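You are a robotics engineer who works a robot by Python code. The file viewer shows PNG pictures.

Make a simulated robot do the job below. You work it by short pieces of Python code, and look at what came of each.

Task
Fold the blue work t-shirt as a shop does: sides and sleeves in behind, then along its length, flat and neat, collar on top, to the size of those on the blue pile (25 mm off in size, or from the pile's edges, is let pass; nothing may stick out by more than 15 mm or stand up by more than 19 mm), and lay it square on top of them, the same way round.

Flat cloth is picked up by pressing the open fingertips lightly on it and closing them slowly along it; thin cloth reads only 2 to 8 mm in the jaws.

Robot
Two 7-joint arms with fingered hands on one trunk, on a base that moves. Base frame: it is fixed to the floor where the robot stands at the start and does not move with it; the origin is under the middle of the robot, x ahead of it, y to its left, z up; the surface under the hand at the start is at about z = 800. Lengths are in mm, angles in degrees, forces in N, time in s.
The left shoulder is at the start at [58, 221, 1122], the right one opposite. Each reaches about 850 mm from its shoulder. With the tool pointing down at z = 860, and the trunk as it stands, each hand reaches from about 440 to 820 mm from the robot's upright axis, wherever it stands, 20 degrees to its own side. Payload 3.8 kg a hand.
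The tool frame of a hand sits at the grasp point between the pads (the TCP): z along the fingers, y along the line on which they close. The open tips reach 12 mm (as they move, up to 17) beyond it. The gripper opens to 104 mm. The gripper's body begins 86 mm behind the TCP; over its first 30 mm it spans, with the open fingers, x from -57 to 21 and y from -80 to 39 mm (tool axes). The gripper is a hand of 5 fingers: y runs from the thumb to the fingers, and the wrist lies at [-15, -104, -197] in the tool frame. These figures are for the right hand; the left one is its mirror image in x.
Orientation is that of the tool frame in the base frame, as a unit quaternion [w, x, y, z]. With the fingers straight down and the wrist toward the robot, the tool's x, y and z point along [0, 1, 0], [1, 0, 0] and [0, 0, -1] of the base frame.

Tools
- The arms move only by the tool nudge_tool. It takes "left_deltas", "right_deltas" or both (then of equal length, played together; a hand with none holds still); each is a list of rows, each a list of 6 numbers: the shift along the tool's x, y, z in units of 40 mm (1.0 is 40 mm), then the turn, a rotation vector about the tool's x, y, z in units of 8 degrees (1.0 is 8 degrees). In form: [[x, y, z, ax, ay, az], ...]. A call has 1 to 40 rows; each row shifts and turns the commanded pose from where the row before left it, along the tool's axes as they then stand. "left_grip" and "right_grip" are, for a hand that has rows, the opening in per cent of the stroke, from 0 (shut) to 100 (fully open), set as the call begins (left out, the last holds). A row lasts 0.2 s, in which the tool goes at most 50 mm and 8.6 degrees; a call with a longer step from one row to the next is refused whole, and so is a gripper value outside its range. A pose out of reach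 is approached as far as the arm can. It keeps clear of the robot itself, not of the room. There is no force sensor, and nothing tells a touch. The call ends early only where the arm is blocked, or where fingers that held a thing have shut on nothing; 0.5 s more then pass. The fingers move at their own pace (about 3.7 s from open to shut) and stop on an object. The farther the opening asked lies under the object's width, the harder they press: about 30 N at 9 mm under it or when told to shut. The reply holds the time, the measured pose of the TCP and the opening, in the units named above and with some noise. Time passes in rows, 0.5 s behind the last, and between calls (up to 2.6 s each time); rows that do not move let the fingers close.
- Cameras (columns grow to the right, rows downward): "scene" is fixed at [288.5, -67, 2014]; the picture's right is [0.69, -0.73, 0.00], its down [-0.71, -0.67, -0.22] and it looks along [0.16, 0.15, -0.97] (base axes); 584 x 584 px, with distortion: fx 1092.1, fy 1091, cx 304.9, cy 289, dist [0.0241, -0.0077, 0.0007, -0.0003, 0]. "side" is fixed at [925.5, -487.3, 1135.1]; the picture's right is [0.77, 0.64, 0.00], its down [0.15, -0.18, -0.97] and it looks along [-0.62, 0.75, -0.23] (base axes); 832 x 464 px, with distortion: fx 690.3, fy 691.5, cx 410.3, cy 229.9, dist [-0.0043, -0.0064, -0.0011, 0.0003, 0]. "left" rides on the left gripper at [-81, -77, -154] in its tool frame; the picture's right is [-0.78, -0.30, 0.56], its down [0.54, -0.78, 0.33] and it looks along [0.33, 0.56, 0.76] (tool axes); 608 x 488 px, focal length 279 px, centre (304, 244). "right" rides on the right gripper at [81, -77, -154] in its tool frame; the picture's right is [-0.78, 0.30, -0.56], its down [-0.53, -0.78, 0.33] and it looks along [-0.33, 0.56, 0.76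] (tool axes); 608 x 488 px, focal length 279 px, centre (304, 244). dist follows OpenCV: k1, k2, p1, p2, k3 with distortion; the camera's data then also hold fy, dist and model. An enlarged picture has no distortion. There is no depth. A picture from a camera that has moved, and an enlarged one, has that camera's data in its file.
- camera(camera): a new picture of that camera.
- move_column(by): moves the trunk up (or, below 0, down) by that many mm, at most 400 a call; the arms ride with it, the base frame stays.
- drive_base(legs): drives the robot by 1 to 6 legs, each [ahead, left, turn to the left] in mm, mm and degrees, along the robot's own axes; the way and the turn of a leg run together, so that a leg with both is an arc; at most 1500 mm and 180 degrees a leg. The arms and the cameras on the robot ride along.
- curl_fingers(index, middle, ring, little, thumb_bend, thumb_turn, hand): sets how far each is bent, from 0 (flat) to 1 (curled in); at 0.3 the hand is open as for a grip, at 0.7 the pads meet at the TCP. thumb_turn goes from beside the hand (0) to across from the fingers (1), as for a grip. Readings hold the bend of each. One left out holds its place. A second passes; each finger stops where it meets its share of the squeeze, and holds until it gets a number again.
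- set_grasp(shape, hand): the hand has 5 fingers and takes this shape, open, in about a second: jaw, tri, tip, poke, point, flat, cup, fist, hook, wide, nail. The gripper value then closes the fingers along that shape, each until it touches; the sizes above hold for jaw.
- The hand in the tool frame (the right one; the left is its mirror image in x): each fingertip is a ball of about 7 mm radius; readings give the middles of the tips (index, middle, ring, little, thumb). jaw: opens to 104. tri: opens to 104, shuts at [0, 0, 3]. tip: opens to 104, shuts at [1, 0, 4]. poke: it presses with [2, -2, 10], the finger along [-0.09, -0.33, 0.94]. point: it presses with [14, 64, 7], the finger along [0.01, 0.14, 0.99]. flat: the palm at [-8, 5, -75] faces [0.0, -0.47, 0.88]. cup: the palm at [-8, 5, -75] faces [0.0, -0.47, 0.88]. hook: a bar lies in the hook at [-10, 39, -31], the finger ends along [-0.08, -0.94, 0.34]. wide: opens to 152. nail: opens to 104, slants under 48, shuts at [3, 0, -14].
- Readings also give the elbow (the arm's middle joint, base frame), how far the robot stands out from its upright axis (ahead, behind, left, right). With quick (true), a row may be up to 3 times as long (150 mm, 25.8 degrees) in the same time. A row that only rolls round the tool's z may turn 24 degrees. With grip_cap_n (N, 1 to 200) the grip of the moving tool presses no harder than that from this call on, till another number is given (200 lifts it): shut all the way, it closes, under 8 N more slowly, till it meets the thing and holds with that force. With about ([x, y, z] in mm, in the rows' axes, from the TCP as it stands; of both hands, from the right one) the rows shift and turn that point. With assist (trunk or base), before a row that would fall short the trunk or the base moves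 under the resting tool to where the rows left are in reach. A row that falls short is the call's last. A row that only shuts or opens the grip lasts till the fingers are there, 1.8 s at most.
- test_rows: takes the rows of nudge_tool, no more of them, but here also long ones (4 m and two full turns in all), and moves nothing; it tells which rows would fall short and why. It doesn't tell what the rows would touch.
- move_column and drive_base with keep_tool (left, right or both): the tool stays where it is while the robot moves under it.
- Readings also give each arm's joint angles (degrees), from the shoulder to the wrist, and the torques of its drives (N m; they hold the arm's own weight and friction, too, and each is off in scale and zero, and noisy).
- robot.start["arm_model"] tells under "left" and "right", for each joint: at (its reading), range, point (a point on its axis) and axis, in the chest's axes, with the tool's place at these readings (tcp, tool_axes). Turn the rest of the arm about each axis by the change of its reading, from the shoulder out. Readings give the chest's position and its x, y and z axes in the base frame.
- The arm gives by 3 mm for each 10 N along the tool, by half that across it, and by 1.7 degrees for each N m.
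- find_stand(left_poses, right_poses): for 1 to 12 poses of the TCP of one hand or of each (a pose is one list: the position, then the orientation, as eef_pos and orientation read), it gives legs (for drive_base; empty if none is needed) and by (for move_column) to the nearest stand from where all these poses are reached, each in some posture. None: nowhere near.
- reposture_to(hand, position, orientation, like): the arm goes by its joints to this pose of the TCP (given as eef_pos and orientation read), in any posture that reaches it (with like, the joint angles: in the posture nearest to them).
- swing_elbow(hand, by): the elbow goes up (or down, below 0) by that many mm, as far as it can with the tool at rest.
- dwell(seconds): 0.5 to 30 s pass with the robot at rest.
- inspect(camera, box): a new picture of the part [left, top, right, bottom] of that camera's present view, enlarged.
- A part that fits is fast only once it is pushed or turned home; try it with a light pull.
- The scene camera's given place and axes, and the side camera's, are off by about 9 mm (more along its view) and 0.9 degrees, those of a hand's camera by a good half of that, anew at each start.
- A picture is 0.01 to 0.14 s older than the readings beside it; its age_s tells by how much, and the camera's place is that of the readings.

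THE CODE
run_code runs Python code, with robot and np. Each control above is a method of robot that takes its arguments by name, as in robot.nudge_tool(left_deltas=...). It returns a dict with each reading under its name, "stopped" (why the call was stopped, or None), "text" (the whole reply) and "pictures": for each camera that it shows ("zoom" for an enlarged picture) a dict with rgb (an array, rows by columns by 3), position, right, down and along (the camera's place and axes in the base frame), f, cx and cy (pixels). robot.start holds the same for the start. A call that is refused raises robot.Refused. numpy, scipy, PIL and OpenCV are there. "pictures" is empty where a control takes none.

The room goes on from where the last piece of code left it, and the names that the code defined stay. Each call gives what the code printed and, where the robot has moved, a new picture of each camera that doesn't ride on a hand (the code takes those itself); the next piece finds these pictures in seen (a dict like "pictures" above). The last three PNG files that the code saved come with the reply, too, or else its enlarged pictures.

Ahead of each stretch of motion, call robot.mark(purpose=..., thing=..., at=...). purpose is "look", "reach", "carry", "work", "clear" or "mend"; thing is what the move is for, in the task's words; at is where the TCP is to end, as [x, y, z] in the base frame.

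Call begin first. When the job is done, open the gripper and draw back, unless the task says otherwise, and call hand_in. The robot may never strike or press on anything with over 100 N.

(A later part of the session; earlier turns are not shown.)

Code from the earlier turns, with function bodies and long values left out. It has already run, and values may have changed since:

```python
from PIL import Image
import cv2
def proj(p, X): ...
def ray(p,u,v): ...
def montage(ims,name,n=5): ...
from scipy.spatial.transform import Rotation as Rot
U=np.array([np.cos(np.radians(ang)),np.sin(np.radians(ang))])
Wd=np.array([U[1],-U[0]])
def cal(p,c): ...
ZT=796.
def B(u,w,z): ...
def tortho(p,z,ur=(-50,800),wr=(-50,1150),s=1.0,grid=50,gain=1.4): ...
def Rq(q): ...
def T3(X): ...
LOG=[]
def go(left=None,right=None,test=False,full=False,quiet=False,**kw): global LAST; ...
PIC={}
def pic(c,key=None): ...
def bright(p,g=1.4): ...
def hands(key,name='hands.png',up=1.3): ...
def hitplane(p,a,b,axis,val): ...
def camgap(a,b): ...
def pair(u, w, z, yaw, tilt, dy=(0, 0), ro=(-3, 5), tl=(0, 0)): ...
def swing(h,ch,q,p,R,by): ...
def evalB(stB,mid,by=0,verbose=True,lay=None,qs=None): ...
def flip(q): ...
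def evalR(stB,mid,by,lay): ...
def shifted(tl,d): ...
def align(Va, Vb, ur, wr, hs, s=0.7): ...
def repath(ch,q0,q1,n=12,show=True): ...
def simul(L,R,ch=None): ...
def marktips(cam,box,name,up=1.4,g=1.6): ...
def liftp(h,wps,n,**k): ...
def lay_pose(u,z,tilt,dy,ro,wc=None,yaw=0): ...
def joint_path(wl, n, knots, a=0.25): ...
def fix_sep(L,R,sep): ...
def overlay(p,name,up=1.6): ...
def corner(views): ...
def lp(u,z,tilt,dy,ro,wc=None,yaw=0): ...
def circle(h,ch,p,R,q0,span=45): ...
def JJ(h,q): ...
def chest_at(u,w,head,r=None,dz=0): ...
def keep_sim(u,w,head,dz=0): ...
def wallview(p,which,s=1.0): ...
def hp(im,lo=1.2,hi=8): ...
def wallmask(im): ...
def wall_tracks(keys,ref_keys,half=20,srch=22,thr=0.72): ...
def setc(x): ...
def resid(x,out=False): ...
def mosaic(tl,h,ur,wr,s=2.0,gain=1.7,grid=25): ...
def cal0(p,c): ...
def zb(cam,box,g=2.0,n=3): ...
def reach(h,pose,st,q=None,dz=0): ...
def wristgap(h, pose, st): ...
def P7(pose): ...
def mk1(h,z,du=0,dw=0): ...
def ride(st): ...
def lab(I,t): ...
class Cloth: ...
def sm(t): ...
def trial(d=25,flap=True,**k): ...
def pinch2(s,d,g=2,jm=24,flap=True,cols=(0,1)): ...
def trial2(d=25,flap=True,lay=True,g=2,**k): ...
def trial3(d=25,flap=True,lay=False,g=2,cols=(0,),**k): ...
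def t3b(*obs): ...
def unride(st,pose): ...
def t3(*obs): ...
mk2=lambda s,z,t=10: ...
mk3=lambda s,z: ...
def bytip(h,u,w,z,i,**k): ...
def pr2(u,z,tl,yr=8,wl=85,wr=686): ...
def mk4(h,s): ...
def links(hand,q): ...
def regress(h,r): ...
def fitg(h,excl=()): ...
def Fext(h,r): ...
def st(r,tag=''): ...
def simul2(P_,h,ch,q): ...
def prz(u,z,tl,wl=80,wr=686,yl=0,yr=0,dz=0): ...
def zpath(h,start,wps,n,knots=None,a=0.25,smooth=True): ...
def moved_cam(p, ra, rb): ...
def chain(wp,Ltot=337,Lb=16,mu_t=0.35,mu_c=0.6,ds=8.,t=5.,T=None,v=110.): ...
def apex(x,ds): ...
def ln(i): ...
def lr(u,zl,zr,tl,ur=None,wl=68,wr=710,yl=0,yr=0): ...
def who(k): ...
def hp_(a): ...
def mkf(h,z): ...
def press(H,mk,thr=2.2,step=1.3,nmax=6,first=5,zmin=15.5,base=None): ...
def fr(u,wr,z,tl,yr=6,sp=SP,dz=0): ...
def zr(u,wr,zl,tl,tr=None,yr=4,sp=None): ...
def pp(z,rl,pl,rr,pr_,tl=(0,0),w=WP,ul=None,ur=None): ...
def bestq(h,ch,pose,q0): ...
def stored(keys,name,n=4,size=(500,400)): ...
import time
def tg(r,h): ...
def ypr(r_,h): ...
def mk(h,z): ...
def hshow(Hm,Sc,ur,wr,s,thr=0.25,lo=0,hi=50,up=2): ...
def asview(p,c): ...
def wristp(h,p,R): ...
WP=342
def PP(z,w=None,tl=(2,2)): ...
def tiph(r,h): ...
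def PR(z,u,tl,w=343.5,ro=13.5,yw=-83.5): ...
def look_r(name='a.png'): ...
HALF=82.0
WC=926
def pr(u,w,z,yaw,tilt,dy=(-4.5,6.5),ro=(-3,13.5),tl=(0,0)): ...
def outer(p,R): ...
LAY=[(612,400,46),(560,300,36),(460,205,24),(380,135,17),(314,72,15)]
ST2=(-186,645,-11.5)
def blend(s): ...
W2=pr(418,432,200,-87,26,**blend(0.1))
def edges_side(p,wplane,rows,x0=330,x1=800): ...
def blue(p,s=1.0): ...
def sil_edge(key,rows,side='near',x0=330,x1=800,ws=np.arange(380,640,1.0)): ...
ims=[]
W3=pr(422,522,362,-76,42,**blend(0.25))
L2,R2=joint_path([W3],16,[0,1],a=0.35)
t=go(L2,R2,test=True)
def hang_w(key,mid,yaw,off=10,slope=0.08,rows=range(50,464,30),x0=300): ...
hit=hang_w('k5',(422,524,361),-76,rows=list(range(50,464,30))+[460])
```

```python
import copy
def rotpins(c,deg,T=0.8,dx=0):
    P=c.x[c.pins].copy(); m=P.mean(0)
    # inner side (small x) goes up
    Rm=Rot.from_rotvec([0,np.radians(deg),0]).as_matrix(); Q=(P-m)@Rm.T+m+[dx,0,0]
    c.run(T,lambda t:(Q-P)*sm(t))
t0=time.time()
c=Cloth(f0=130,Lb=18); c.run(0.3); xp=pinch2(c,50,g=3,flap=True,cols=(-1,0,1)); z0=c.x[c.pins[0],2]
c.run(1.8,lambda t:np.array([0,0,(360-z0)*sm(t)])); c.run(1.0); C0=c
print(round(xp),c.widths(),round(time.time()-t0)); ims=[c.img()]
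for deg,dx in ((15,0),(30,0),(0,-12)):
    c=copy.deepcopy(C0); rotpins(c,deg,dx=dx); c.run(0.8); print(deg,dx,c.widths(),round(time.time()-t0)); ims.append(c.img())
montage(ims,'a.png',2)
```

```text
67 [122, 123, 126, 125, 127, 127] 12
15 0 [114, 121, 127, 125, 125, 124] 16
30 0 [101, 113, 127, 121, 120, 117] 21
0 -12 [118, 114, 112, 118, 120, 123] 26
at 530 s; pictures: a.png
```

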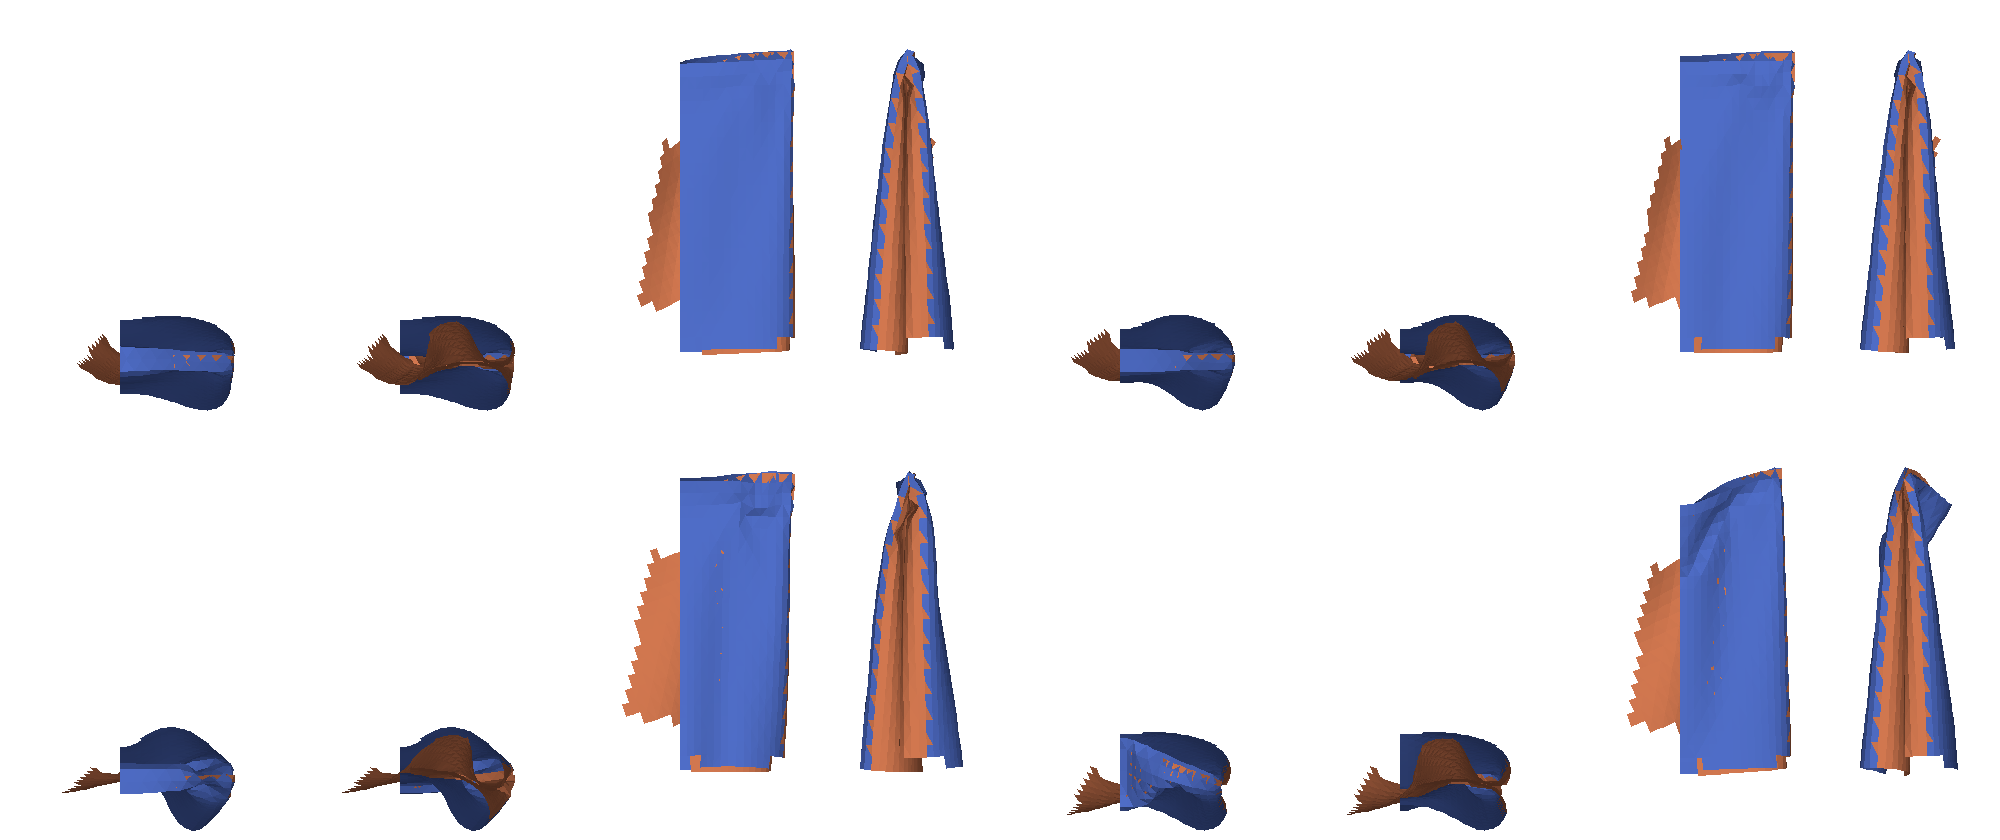

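```python
def rotpins3(c,rv,T=0.7,dx=0):
    P=c.x[c.pins].copy(); m=P.mean(0)
    Rm=Rot.from_rotvec(np.radians(rv)).as_matrix(); Q=(P-m)@Rm.T+m+[dx,0,0]
    c.run(T,lambda t:(Q-P)*sm(t))
t0=time.time()
c=Cloth(f0=130,Lb=18); c.run(0.3); xp=pinch2(c,42,g=3,flap=True); z0=c.x[c.pins[0],2]
c.run(1.8,lambda t:np.array([0,0,(360-z0)*sm(t)])); rotpins3(c,[35,0,0]); c.run(1.0); C0=c
print(round(xp),c.widths(),round(time.time()-t0)); ims=[c.img()]; VAR={}
for rv,dx in (((0,0,0),0),((0,15,0),0),((0,30,0),0),((0,0,25),0),((0,0,-25),0),((-35,0,0),0),((0,0,0),-12)):
    c=copy.deepcopy(C0); rotpins3(c,rv,dx=dx); c.run(1.0); print(rv,dx,c.widths(),round(time.time()-t0)); ims.append(c.img()); VAR[rv,dx]=c
montage(ims,'a.png',2)
```

```text
83 [129, 123, 119, 134, 147, 159] 14
(0, 0, 0) 0 [127, 122, 119, 135, 148, 160] 19
(0, 15, 0) 0 [120, 119, 122, 135, 145, 155] 24
(0, 30, 0) 0 [113, 116, 122, 134, 142, 151] 29
(0, 0, 25) 0 [129, 124, 119, 135, 149, 162] 34
(0, 0, -25) 0 [124, 116, 120, 134, 144, 155] 38
(-35, 0, 0) 0 [129, 123, 119, 134, 148, 162] 43
(0, 0, 0) -12 [127, 116, 103, 127, 143, 158] 48
at 530 s; pictures: a.png
```

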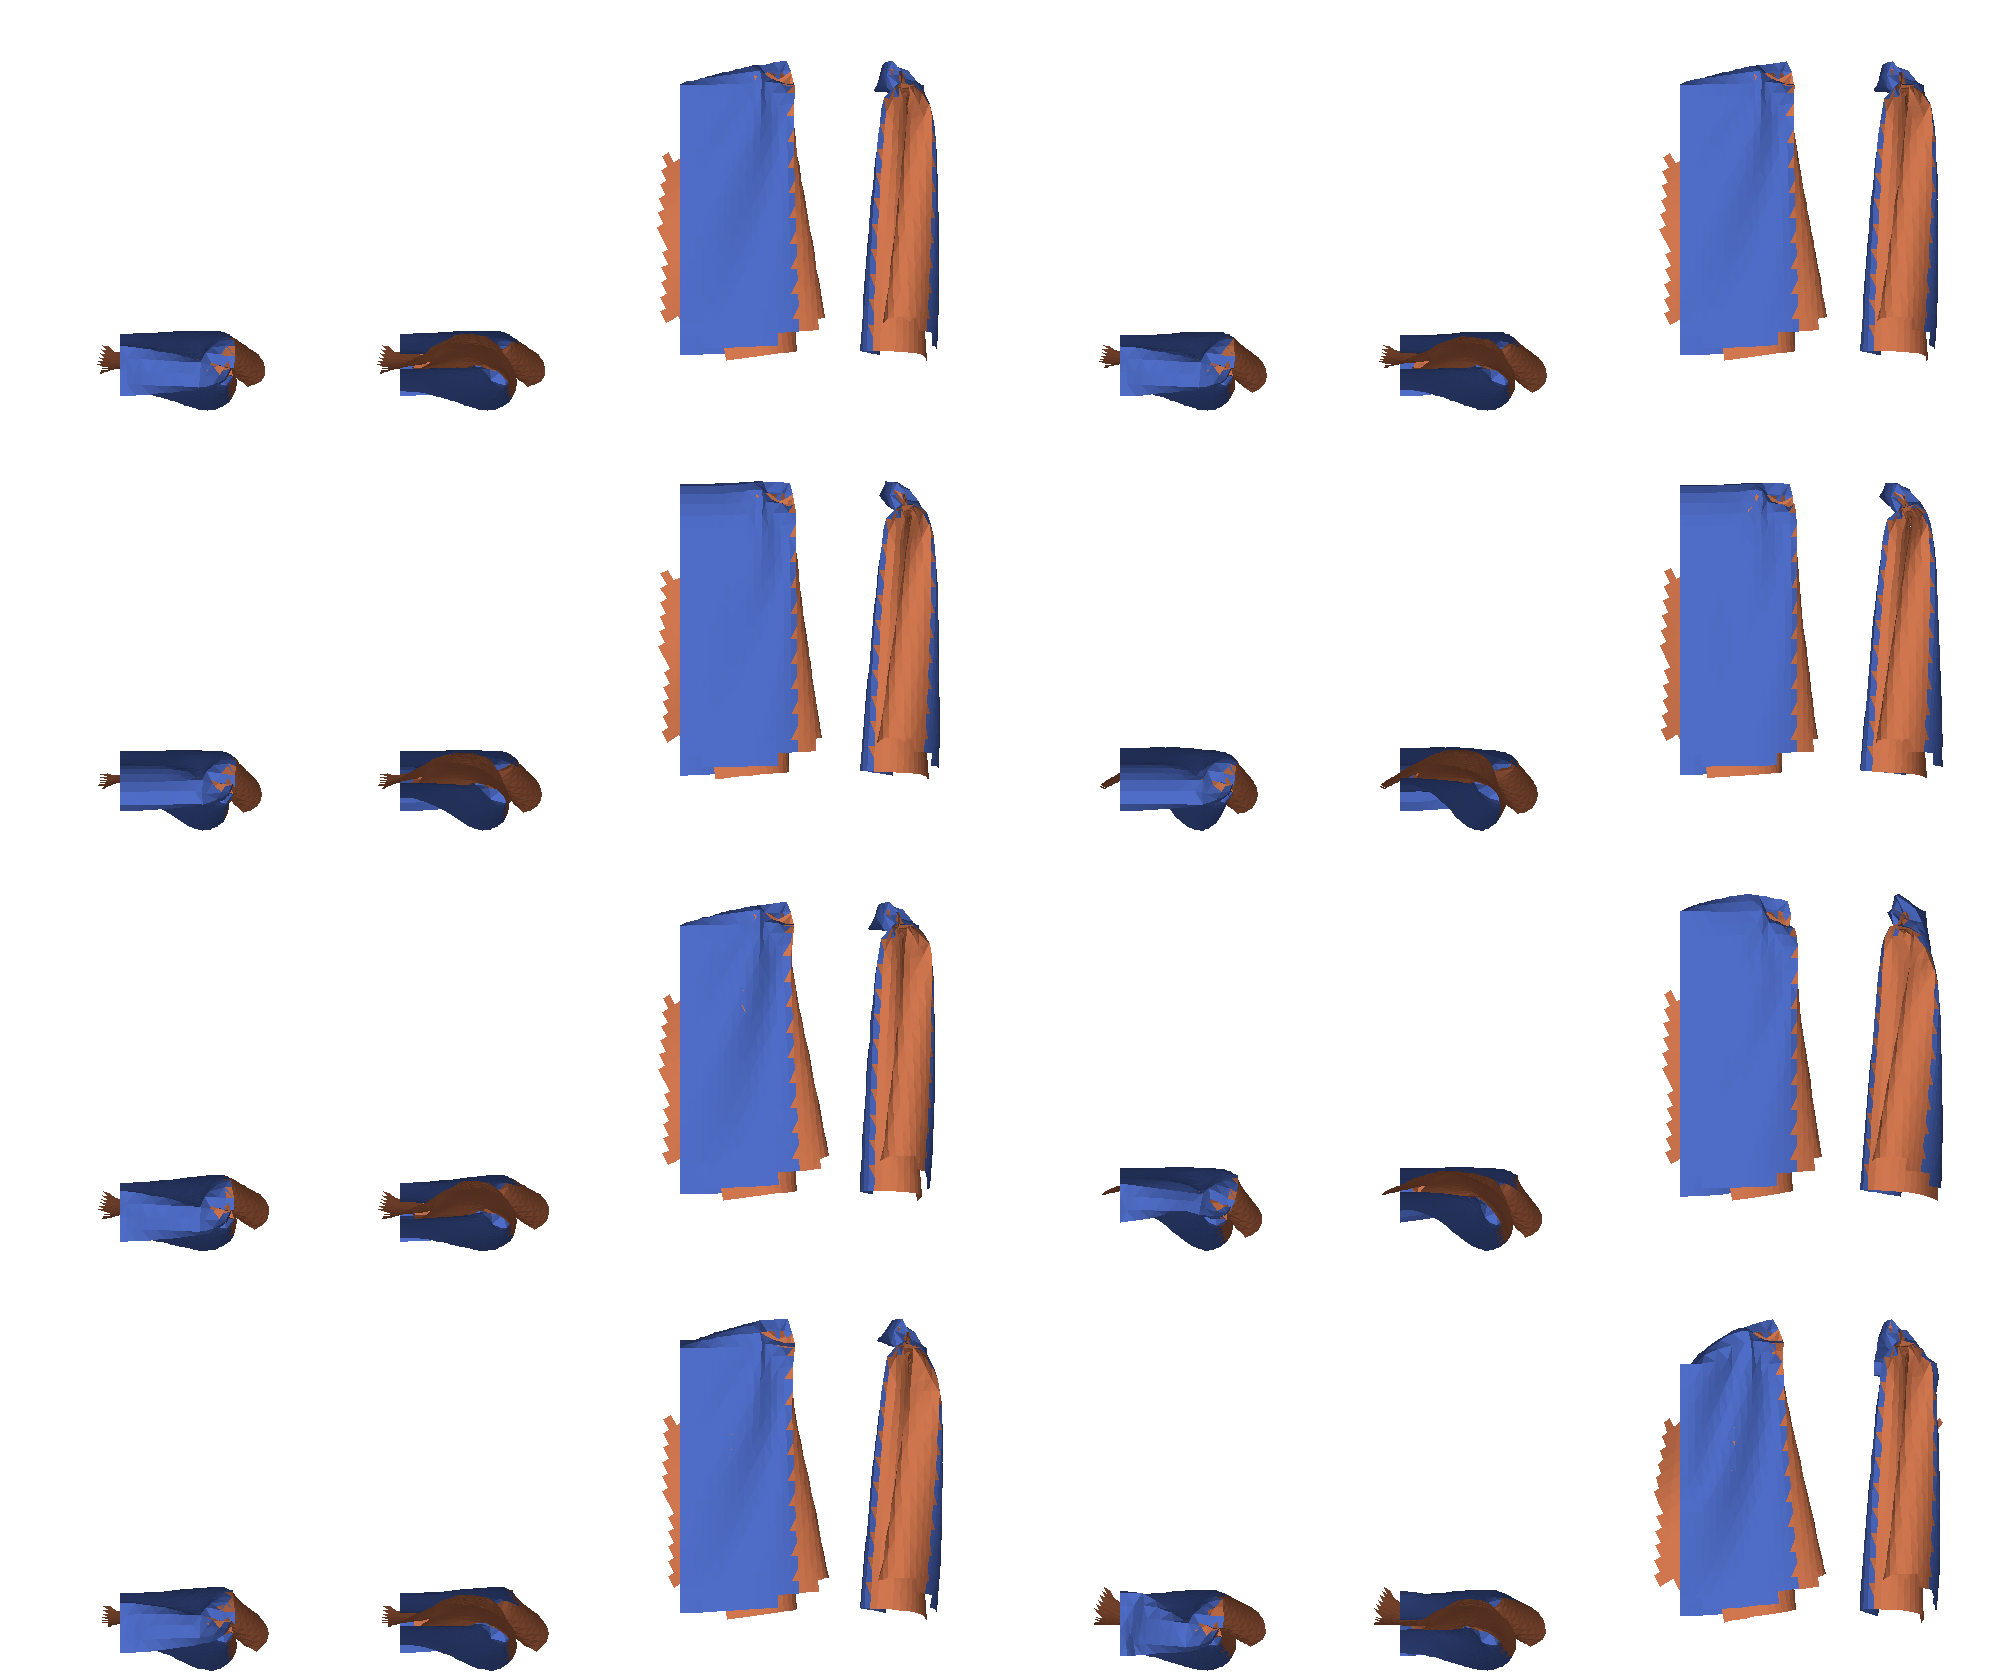

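```python
def pr2(u,w,z,yaw,tilt,phi=(0,0),dy=(-4.5,6.5),ro=(-3,13.5),tl=(0,0)):
    P=pair(u,w,z,yaw,tilt,dy,ro,tl); a=np.radians(yaw); f=np.r_[np.cos(a)*U-np.sin(a)*Wd,0]
    return {'left':(P['left'][0],Rot.from_rotvec(-np.radians(phi[0])*f).as_matrix()@P['left'][1]),'right':(P['right'][0],Rot.from_rotvec(np.radians(phi[1])*f).as_matrix()@P['right'][1])}
Wt=pr2(422,528,366,-74,44,phi=(22,22),dy=(0,-2),ro=(-3,11))
L2,R2=joint_path([Wt],8,[0,1],a=0.35)
print([round(camgap(a,b)) for a,b in zip(L2,R2)])
o=simul(L2,R2)
t=go(L2,R2,test=True)
if 'every row is in reach' in t['text']:
    r=go(L2,R2,full=True); st(r); print(tg(r,'left'),tg(r,'right'))
    hands('k6'); pd_=pic('side','k6'); pic('scene','k6')
    bright(pd_,1.8).resize((1664,928),Image.LANCZOS).save('a.png')
    hit=hang_w('k6',(422,530,365),-74,rows=list(range(50,464,30))+[460])
    tortho(cal(PIC['k6','scene'],'scene'),ZT+70,ur=(200,660),wr=(350,700),s=2).save('b.png')
```

```text
[74, 75, 76, 79, 81, 84, 86, 87]
left max err 0.3 min margin 43 end q [ 87.  24. -39.  53.  99. -47. -19.] elbow [261.  89. 292.] max elbow w 106
right max err 0.2 min margin 10 end q [ 124.    9. -104.   88.   33. -105.  130.] elbow [-39. 565. 445.] max elbow w 569
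every row is in reach
left fingertips at the last pose, as now bent (base frame): [[775.0, -52.0, 1167.0], [786.0, -41.0, 1158.0], [794.0, -27.0, 1150.0], [806.0, -12.0, 1153.0], [766.0, -38.0, 1154.0]]
right fingertips at the last pose, as now bent (base frame): [[647.0, -136.0, 1166.0], [638.0, -143.0, 1158.0], [619.0, -147.0, 1147.0], [602.0, -156.0, 1149.0], [640.0, -125.0, 1153.0]]
t 532.8 stopped None base [-190.7  190.3] -32.1 chest z 1131.4
left [500.5 506.6 365.2] w=0.0 elbow [262.  87. 295.] err [-0.3  1.2 -0.8] rot [ 0.2 -0.1 -0. ]
   q [87.6, 24.9, -40.9, 53.0, 100.8, -46.6, -19.0] tq [19.44, 1.36, 5.98, 4.71, 0.59, 1.02, -0.03] 
   tips [[-5.7, 10.3, 4.8], [11.3, 7.1, 3.9], [28.4, 2.0, -0.3], [43.1, 2.4, -12.6], [-2.1, -8.9, 2.8]] bend [0.66, 0.7, 0.71, 0.72, 0.68, 1.0]
right [343.4 552.9 365.5] w=0.0 elbow [-33. 579. 407.] err [ 0.2  2.3 -0.5] rot [0.1 0.1 0.1]
   q [115.4, 10.8, -94.7, 88.0, 21.6, -108.7, 122.9] tq [15.25, 1.22, 7.75, -1.64, -0.94, -0.1, 0.06] 
   tips [[7.3, 4.7, 5.1], [-7.1, 3.7, 5.5], [-27.3, -3.0, -1.5], [-42.5, 1.9, -11.8], [2.8, -12.4, 3.8]] bend [0.66, 0.7, 0.73, 0.72, 0.68, 1.0]
 t 532.8 stop None | l [500.5 506.6 365.2] err [-0.  1. -1.] F [ 0.2  0.9 -1.2] w 0.0 | r [343.4 552.9 365.5] err [ 0.  2. -0.] F [ 0.6  0.3 -0.5] w 0.0
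([19.6, 20.9, 32.5], 19.2, 16.0) ([17.7, 19.0, 32.0], 17.1, 16.1)
50 370 748 (-109, 347) (118, 347) 227
80 313 765 (-145, 328) (129, 330) 274
110 354 770 (-119, 310) (134, 312) 253
140 356 761 (-118, 291) (130, 294) 248
170 359 756 (-116, 272) (129, 276) 245
200 360 749 (-115, 253) (126, 258) 241
230 361 744 (-115, 234) (125, 239) 240
260 362 739 (-114, 214) (123, 220) 237
290 363 735 (-113, 194) (122, 201) 235
320 365 731 (-112, 174) (122, 182) 234
350 367 727 (-111, 153) (121, 162) 232
380 366 722 (-111, 132) (119, 142) 230
410 363 718 (-114, 111) (118, 122) 232
440 364 713 (-113, 89) (117, 101) 230
460 364 710 (-113, 75) (116, 87) 229
at 533 s; pictures: scene, side, hands.png, a.png, b.png
```

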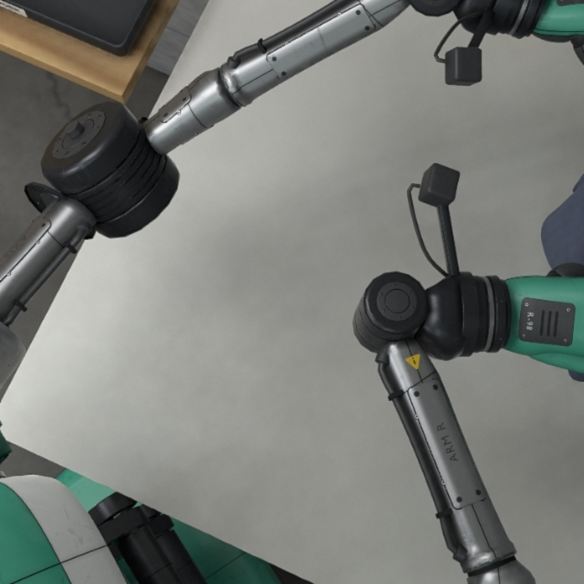

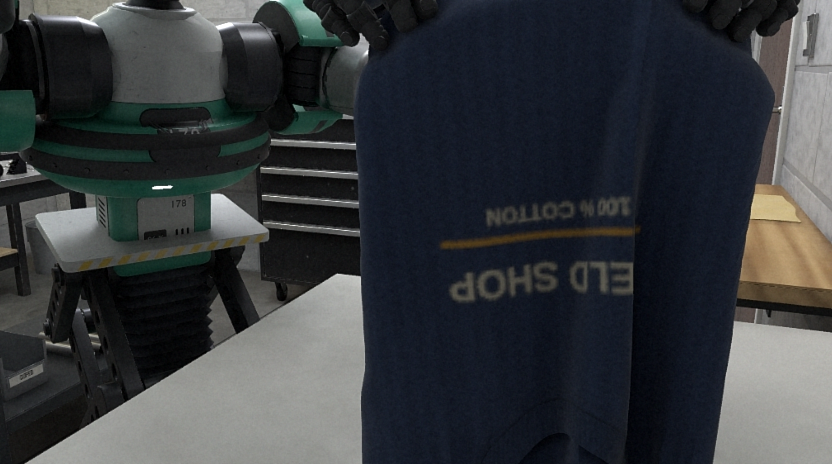

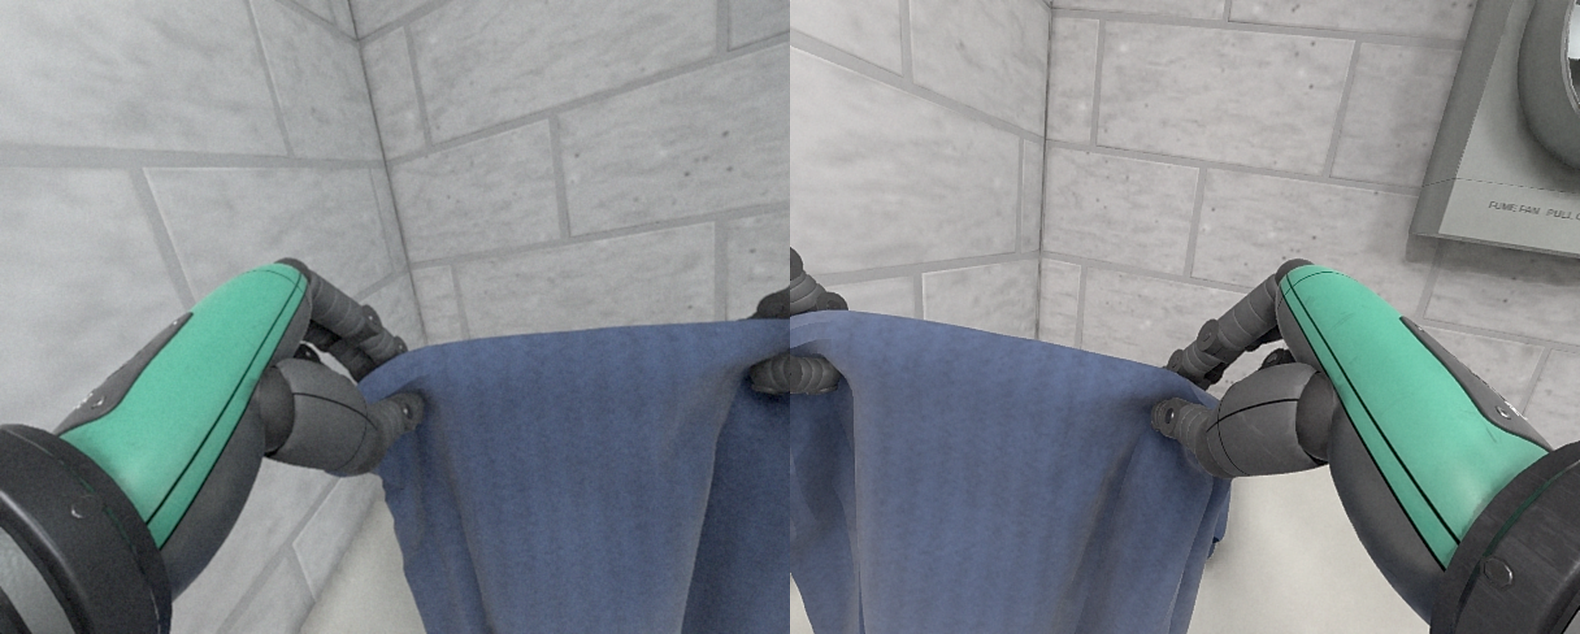

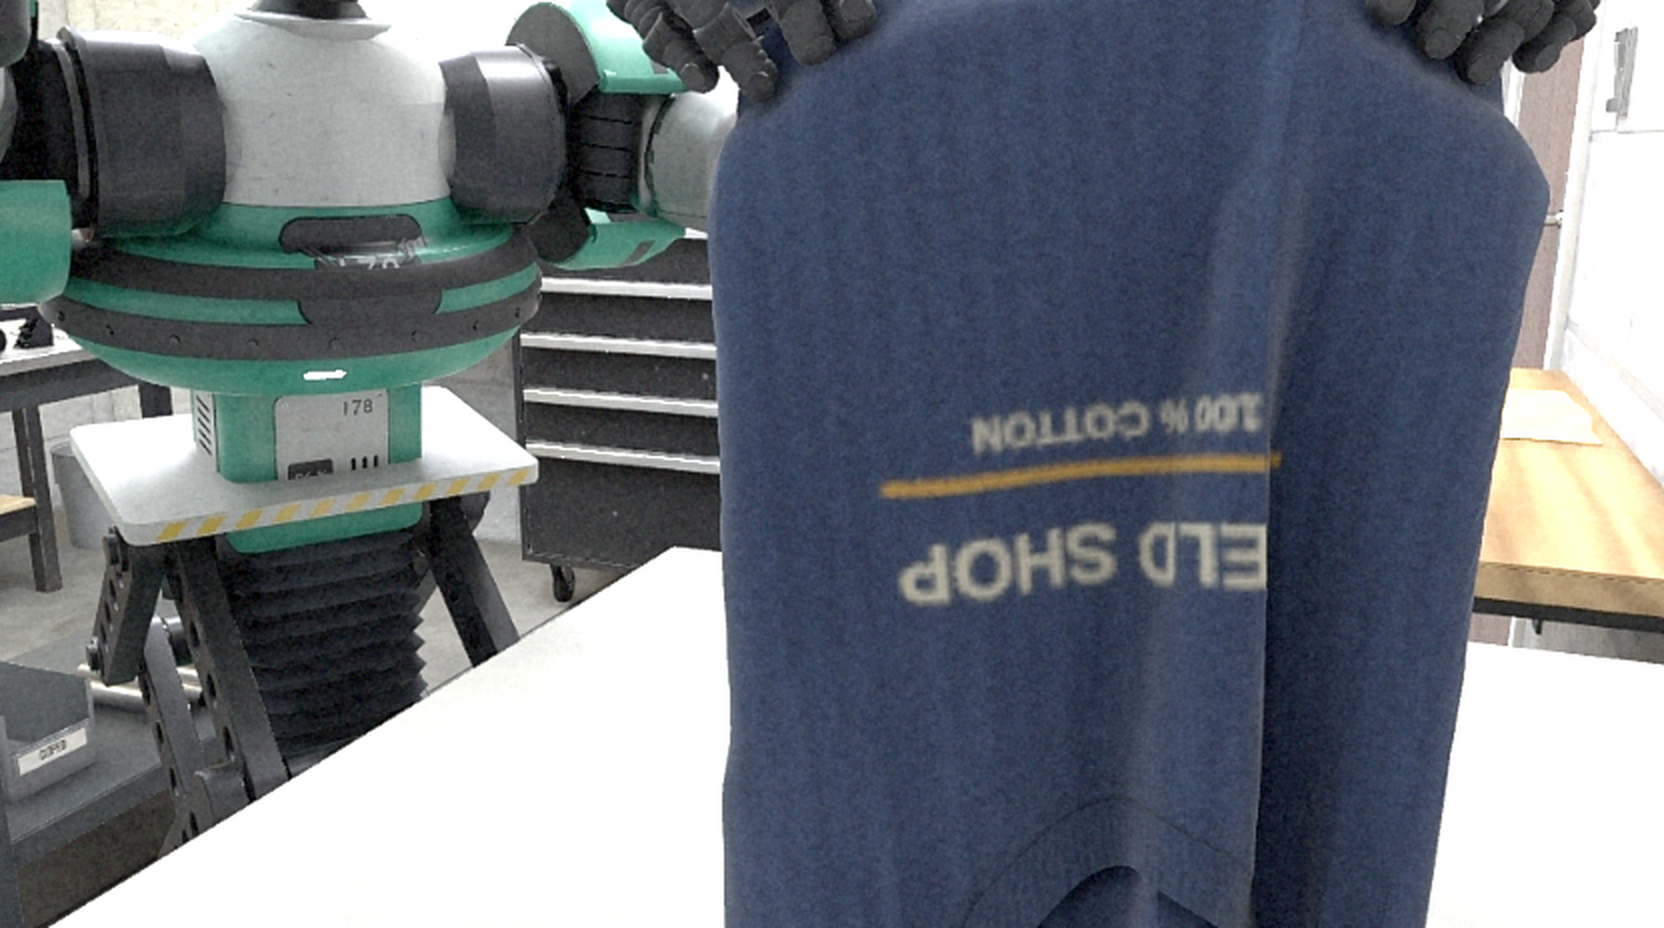

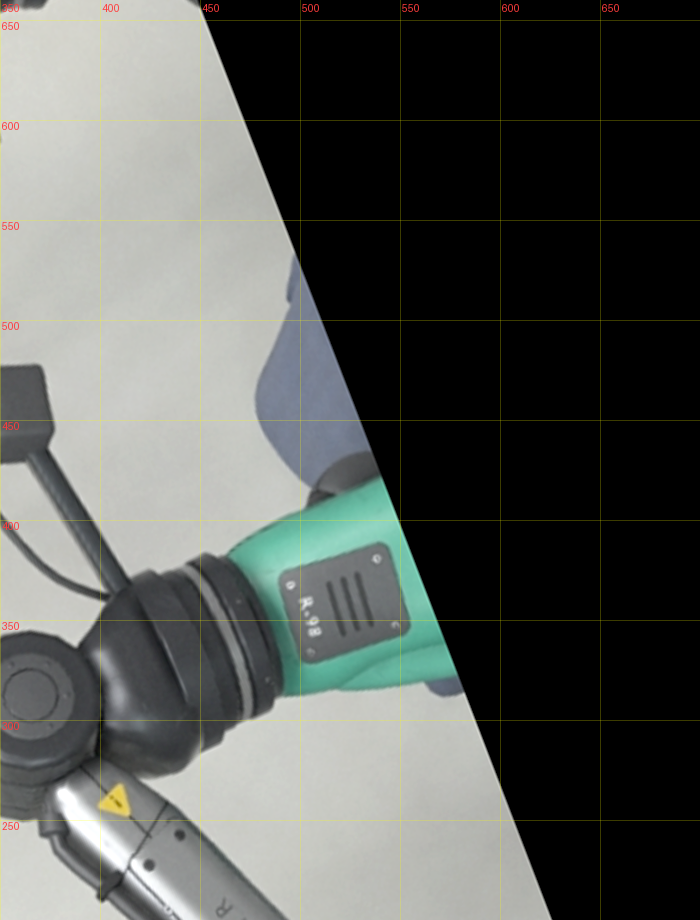

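```python
def lineframe(pl,pr_):
    l=pl-pr_; l=l/np.linalg.norm(l); f=np.cross(l,[0,0,1.]); f/=np.linalg.norm(f); return np.stack([l,f,np.cross(l,f)],1)   # left, forward, down
P0={'left':PP(17.6,WP+2,tl=(5.5,0))[0],'right':PR(18.6,343,10)}
F0=lineframe(P0['left'][0],P0['right'][0])
def rel(P):
    F=lineframe(P['left'][0],P['right'][0]); out={}
    for h,sg in (('left',-1),('right',1)):
        D=F.T@P[h][1]@P0[h][1].T@F0
        e=Rot.from_matrix(D).as_euler('XYZ',degrees=True)
        out[h]=(round(-e[0]),round(sg*e[1],1),round(-sg*e[2],1))   # pitch, in-plane (inner side up), twist (toe-in)
    return out
def clampP(u,w,z,yaw,pitch,psi=(0,0),tw=(0,0),dp=(0,0),half=None):
    hf=half or HALF; a=np.radians(yaw); lu,lw=-np.sin(a),-np.cos(a)
    pl=B(u+hf*lu,w+hf*lw,ZT+z); pr_=B(u-hf*lu,w-hf*lw,ZT+z); F=lineframe(pl,pr_); out={}
    for i,(h,sg,p) in enumerate((('left',-1,pl),('right',1,pr_))):
        D=Rot.from_euler('XYZ',[-(pitch+dp[i]),sg*psi[i],-sg*tw[i]],degrees=True).as_matrix()
        out[h]=(p,F@D@F0.T@P0[h][1])
    return out
print('k4',rel(W2)); print('k5',rel(W3)); print('k6',rel(Wt))
for u,z,t in LAY: print(u,rel(pr(u,WC,z,0,t,dy=(-11,-6),ro=(-8,10))))
print(rel(clampP(422,528,366,-74,35,(5,6),(3,-7))))
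# first attempt, for comparison
def rel1(i,i0=38):
    g=lambda r:{h:(np.array(r[h+'_eef_pos'],float),Rq(r[h+'_orientation'])) for h in ('left','right')}
    A,P=g(LOG[i0]),g(LOG[i]); Fa=lineframe(A['left'][0],A['right'][0]); F=lineframe(P['left'][0],P['right'][0]); out={}
    for h,sg in (('left',-1),('right',1)):
        e=Rot.from_matrix(F.T@P[h][1]@A[h][1].T@Fa).as_euler('XYZ',degrees=True); out[h]=(round(-e[0]),round(sg*e[1],1),round(-sg*e[2],1))
    return out,round(np.linalg.norm(P['left'][0]-P['right'][0]))
for i in (38,39,40,41,42,44): print('first',i,rel1(i))
```

```text
k4 {'left': (20, np.float64(2.6), np.float64(0.7)), 'right': (16, np.float64(0.8), np.float64(-1.9))}
k5 {'left': (36, np.float64(5.2), np.float64(0.9)), 'right': (32, np.float64(0.6), np.float64(-4.1))}
k6 {'left': (41, np.float64(17.4), np.float64(-18.3)), 'right': (35, np.float64(14.3), np.float64(-21.4))}
612 {'left': (39, np.float64(12.4), np.float64(4.9)), 'right': (35, np.float64(-7.3), np.float64(-12.4))}
560 {'left': (29, np.float64(10.8), np.float64(6.0)), 'right': (25, np.float64(-6.4), np.float64(-12.9))}
460 {'left': (17, np.float64(8.7), np.float64(6.9)), 'right': (13, np.float64(-5.2), np.float64(-13.3))}
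380 {'left': (10, np.float64(7.4), np.float64(7.2)), 'right': (7, np.float64(-4.5), np.float64(-13.4))}
314 {'left': (8, np.float64(7.0), np.float64(7.3)), 'right': (5, np.float64(-4.3), np.float64(-13.5))}
{'left': (35, np.float64(5.0), np.float64(3.0)), 'right': (35, np.float64(6.0), np.float64(-7.0))}
first 38 ({'left': (0, np.float64(-0.0), np.float64(-0.0)), 'right': (0, np.float64(0.0), np.float64(0.0))}, 210)
first 39 ({'left': (25, np.float64(-0.2), np.float64(0.2)), 'right': (25, np.float64(1.3), np.float64(-0.2))}, 214)
first 40 ({'left': (43, np.float64(16.3), np.float64(15.4)), 'right': (44, np.float64(-10.9), np.float64(-10.8))}, 214)
first 41 ({'left': (18, np.float64(8.1), np.float64(13.2)), 'right': (18, np.float64(-10.6), np.float64(-11.6))}, 220)
first 42 ({'left': (12, np.float64(6.9), np.float64(13.3)), 'right': (12, np.float64(-9.1), np.float64(-10.8))}, 220)
first 44 ({'left': (7, np.float64(7.1), np.float64(13.1)), 'right': (7, np.float64(-8.6), np.float64(-11.1))}, 221)
at 533 s; pictures: none, as the robot has not moved
```

```python
t0=time.time(); ims=[]; HM={}
for name,k,d,cols in (('a',dict(Lb=18,shear=0.6),42,(-1,0,1,2)),('b',dict(Lb=15,shear=0.6),42,(0,1,2)),('c',dict(Lb=21,shear=0.4),45,(0,1,2))):
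    c=Cloth(f0=130,**k); c.run(0.3); xp=pinch2(c,d,g=2,flap=True,cols=cols); z0=c.x[c.pins[0],2]
    c.run(1.6,lambda t:np.array([0,0,(360-z0)*sm(t)])); rotpins3(c,[35,0,0],T=0.5); c.run(0.9); HM[name]=copy.deepcopy(c)
    print(name,np.unique(c.x[c.pins,0].round()),c.widths(),round(time.time()-t0)); ims.append(c.img())
    rotpins3(c,[0,22,0],T=0.6); c.run(0.9); print('   22',c.widths()); ims.append(c.img())
montage(ims,'a.png',2)
```

```text
a [ 75.  78.  83.  86.  91.  92.  94.  99. 100. 103.] [133, 122, 118, 133, 142, 151] 13
   22 [112, 113, 120, 129, 134, 140]
b [ 83.  86.  92.  94. 100. 103.] [119, 121, 118, 129, 131, 133] 30
   22 [103, 111, 120, 120, 119, 119]
c [82. 83. 86. 90. 94. 98.] [129, 124, 128, 137, 151, 164] 47
   22 [122, 122, 127, 133, 144, 155]
at 533 s; pictures: a.png
```

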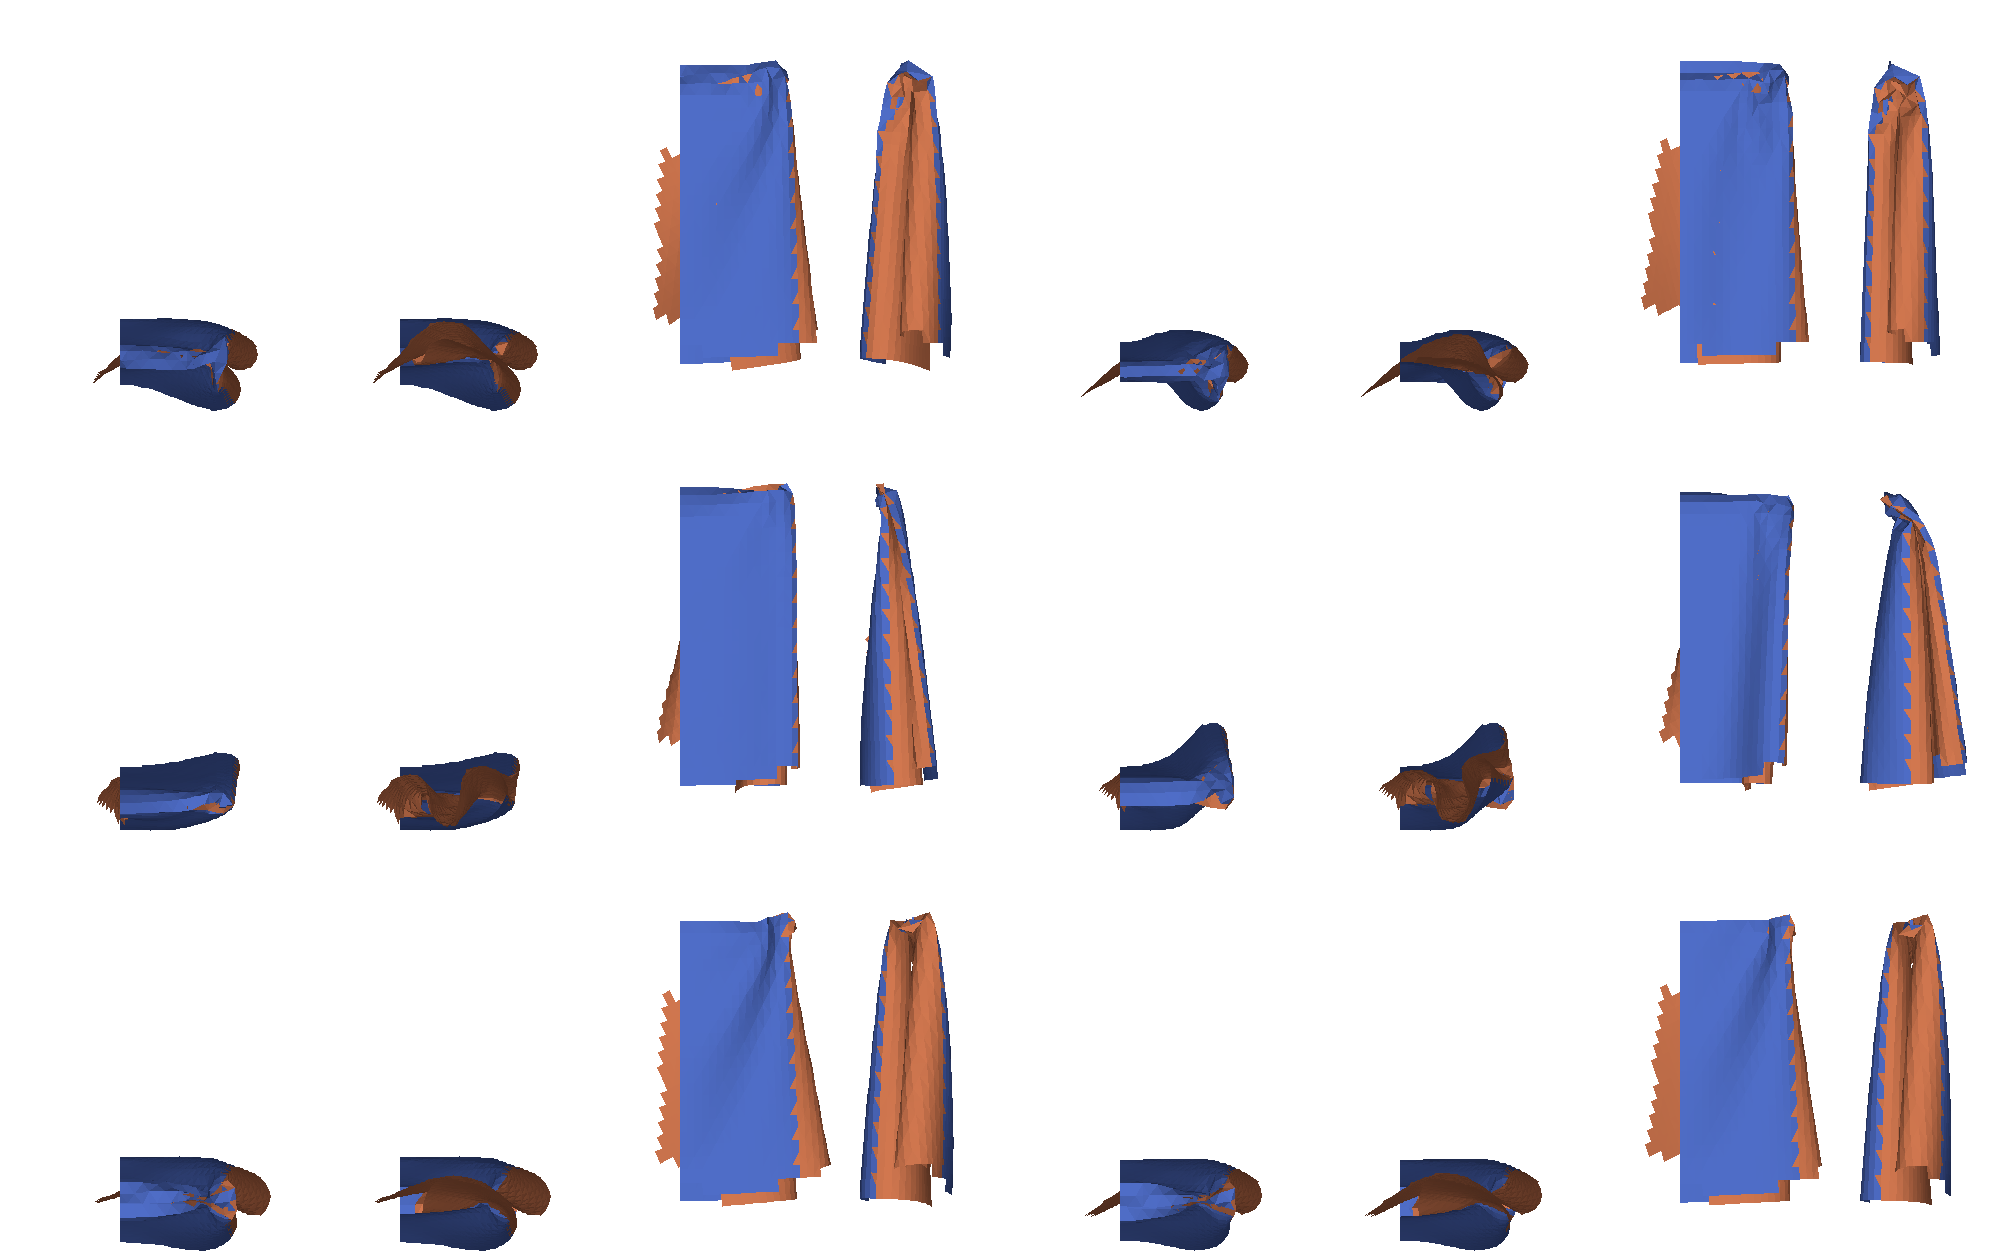

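```python
def hangP(u,w,z,yaw,pitch,phi=(0,0),chi=(0,0),dp=(0,0),half=None,dz=0):
    hf=half or HALF; a=np.radians(yaw); lu,lw=-np.sin(a),-np.cos(a)
    pl=B(u+hf*lu,w+hf*lw,ZT+z); pr_=B(u-hf*lu,w-hf*lw,ZT+z); F=lineframe(pl,pr_); out={}
    for i,(h,sg,p) in enumerate((('left',-1,pl),('right',1,pr_))):
        D=Rot.from_euler('ZYX',[-sg*chi[i],sg*phi[i],-(pitch+dp[i])],degrees=True).as_matrix()
        out[h]=(p+[0,0,-sg*dz/2],F@D@F0.T@P0[h][1])
    return out
def rel2(P):
    F=lineframe(P['left'][0],P['right'][0]); out={}
    for h,sg in (('left',-1),('right',1)):
        e=Rot.from_matrix(F.T@P[h][1]@P0[h][1].T@F0).as_euler('ZYX',degrees=True); out[h]='pitch %.0f phi %.1f chi %.1f'%(-e[2],sg*e[1],-sg*e[0])
    return out
print('k5',rel2(W3)); print('k6',rel2(Wt))
WC=924
for pitch in (20,38,48):
    for phi,chi in (((6,8),(4,-12)),((6,8),(6,-15)),((8,10),(6,-15)),((8,10),(8,-18))):
        P=hangP(600,WC,380,0,pitch,phi,chi,dp=(3,0)); print(pitch,phi,chi,'gap %.0f'%camgap(P['left'],P['right']),outer(*P['right']),'wg %.0f %.0f'%(wristgap('left',P['left'],ST2),wristgap('right',P['right'],ST2)))
# the wall, from the right camera's view of its foot
p=cal(PIC['j1','right'],'right'); print(T3(p['position']))
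for x,y in (((1198-790)/1.3,81/1.3),((1270-790)/1.3,405/1.3),((1318-790)/1.3,630/1.3)):
    d=ray(p,x,y); t=(ZT+2.3-p['position'][2])/d[2]; print(T3(p['position']+t*d))
```

```text
k5 {'left': 'pitch 36 phi 3.7 chi 3.8', 'right': 'pitch 32 phi 2.7 chi -3.2'}
k6 {'left': 'pitch 37 phi 24.8 chi -3.3', 'right': 'pitch 30 phi 23.4 chi -10.5'}
20 (6, 8) (4, -12) gap 67 [1104, 1085, 1059, 1079] wg 635 629
20 (6, 8) (6, -15) gap 65 [1094, 1081, 1059, 1078] wg 634 623
20 (8, 10) (6, -15) gap 73 [1097, 1083, 1059, 1080] wg 631 623
20 (8, 10) (8, -18) gap 71 [1087, 1079, 1059, 1079] wg 630 618
38 (6, 8) (4, -12) gap 50 [1092, 1078, 1059, 1075] wg 600 590
38 (6, 8) (6, -15) gap 48 [1080, 1074, 1059, 1074] wg 598 585
38 (8, 10) (6, -15) gap 52 [1081, 1075, 1059, 1075] wg 596 585
38 (8, 10) (8, -18) gap 50 [1070, 1070, 1059, 1074] wg 594 581
48 (6, 8) (4, -12) gap 41 [1086, 1075, 1059, 1073] wg 591 579
48 (6, 8) (6, -15) gap 39 [1074, 1070, 1059, 1071] wg 588 575
48 (8, 10) (6, -15) gap 41 [1074, 1071, 1059, 1072] wg 587 574
48 (8, 10) (8, -18) gap 40 [1063, 1066, 1059, 1070] wg 585 570
[174.9 778.7 288.3]
[ 788.9 1123.6    2.3]
[ 224.8 1121.     2.3]
[  12.9 1117.2    2.3]
at 533 s; pictures: none, as the robot has not moved
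```

```python
Wt2=hangP(424,534,368,-72,37,(10.5,10),(5,-13),dp=(2,-1))
L2,R2=joint_path([Wt2],7,[0,1],a=0.35)
print([round(camgap(a,b)) for a,b in zip(L2,R2)], outer(*hangP(600,WC,380,0,37,(10.5,10),(5,-13),dp=(2,-1))['right']))
t=go(L2,R2,test=True)
if 'every row is in reach' in t['text']:
    r=go(L2,R2,full=True); st(r); print(tg(r,'left'),tg(r,'right'))
    hands('k7'); pd_=pic('side','k7'); pic('scene','k7')
    bright(pd_,1.8).resize((1664,928),Image.LANCZOS).save('a.png')
    hit=hang_w('k7',(424,536,367),-72,rows=list(range(50,464,30))+[460],x0=318)
    tortho(cal(PIC['k7','scene'],'scene'),ZT+70,ur=(200,660),wr=(350,700),s=2).save('b.png')
```

```text
[85, 80, 74, 69, 64, 61, 60] [1090, 1079, 1059, 1077]
every row is in reach
left fingertips at the last pose, as now bent (base frame): [[774.0, -55.0, 1167.0], [789.0, -45.0, 1163.0], [799.0, -31.0, 1159.0], [811.0, -18.0, 1166.0], [770.0, -40.0, 1155.0]]
right fingertips at the last pose, as now bent (base frame): [[653.0, -143.0, 1166.0], [643.0, -151.0, 1162.0], [622.0, -156.0, 1155.0], [606.0, -163.0, 1162.0], [644.0, -135.0, 1153.0]]
t 535.2 stopped None base [-190.7  190.3] -32.1 chest z 1131.4
left [501.5 510.7 366.3] w=0.0 elbow [260. 103. 305.] err [-0.5  2.  -1.7] rot [ 0.1 -0.1 -0.3]
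   q [89.8, 21.6, -38.4, 47.2, 102.3, -51.4, -38.3] tq [19.43, 1.26, 5.35, 5.38, 0.77, 0.99, 0.0] 
   tips [[-5.7, 10.3, 4.8], [11.3, 7.1, 3.9], [28.4, 2.0, -0.3], [43.1, 2.4, -12.6], [-2.1, -8.9, 2.8]] bend [0.66, 0.7, 0.71, 0.72, 0.68, 1.0]
right [346.1 561.5 367.3] w=0.0 elbow [-25. 562. 417.] err [ 0.1  2.2 -0.7] rot [-0.   0.2 -0. ]
   q [117.8, 7.3, -97.6, 81.9, 23.7, -108.5, 109.4] tq [15.73, 1.47, 7.65, -1.77, -0.97, -0.1, 0.01] 
   tips [[7.7, 6.1, 4.4], [-7.1, 3.7, 5.5], [-27.3, -3.0, -1.5], [-42.5, 1.9, -11.8], [2.7, -10.6, 2.3]] bend [0.66, 0.7, 0.73, 0.72, 0.68, 1.0]
 t 535.2 stop None | l [501.5 510.7 366.3] err [-0.  2. -2.] F [ 0.3  0.5 -1.5] w 0.0 | r [346.1 561.5 367.3] err [ 0.  2. -1.] F [ 1.   1.  -0.8] w 0.0
([19.6, 20.9, 32.5], 19.2, 16.0) ([17.6, 17.6, 31.2], 16.7, 14.3)
50 357 768 (-116, 346) (128, 347) 244
80 345 785 (-123, 329) (140, 330) 263
110 343 783 (-125, 311) (140, 312) 265
140 342 777 (-126, 292) (138, 294) 264
170 342 772 (-126, 274) (137, 276) 263
200 341 768 (-127, 255) (136, 258) 263
230 341 765 (-127, 236) (136, 240) 263
260 339 762 (-128, 217) (135, 221) 263
290 338 760 (-129, 197) (136, 202) 265
320 338 760 (-129, 177) (138, 183) 267
350 338 758 (-129, 157) (138, 163) 267
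380 334 757 (-132, 136) (139, 144) 271
410 330 754 (-135, 116) (139, 123) 274
440 329 754 (-136, 94) (141, 103) 277
460 329 752 (-136, 80) (141, 89) 277
at 536 s; pictures: scene, side, hands.png, a.png, b.png
```

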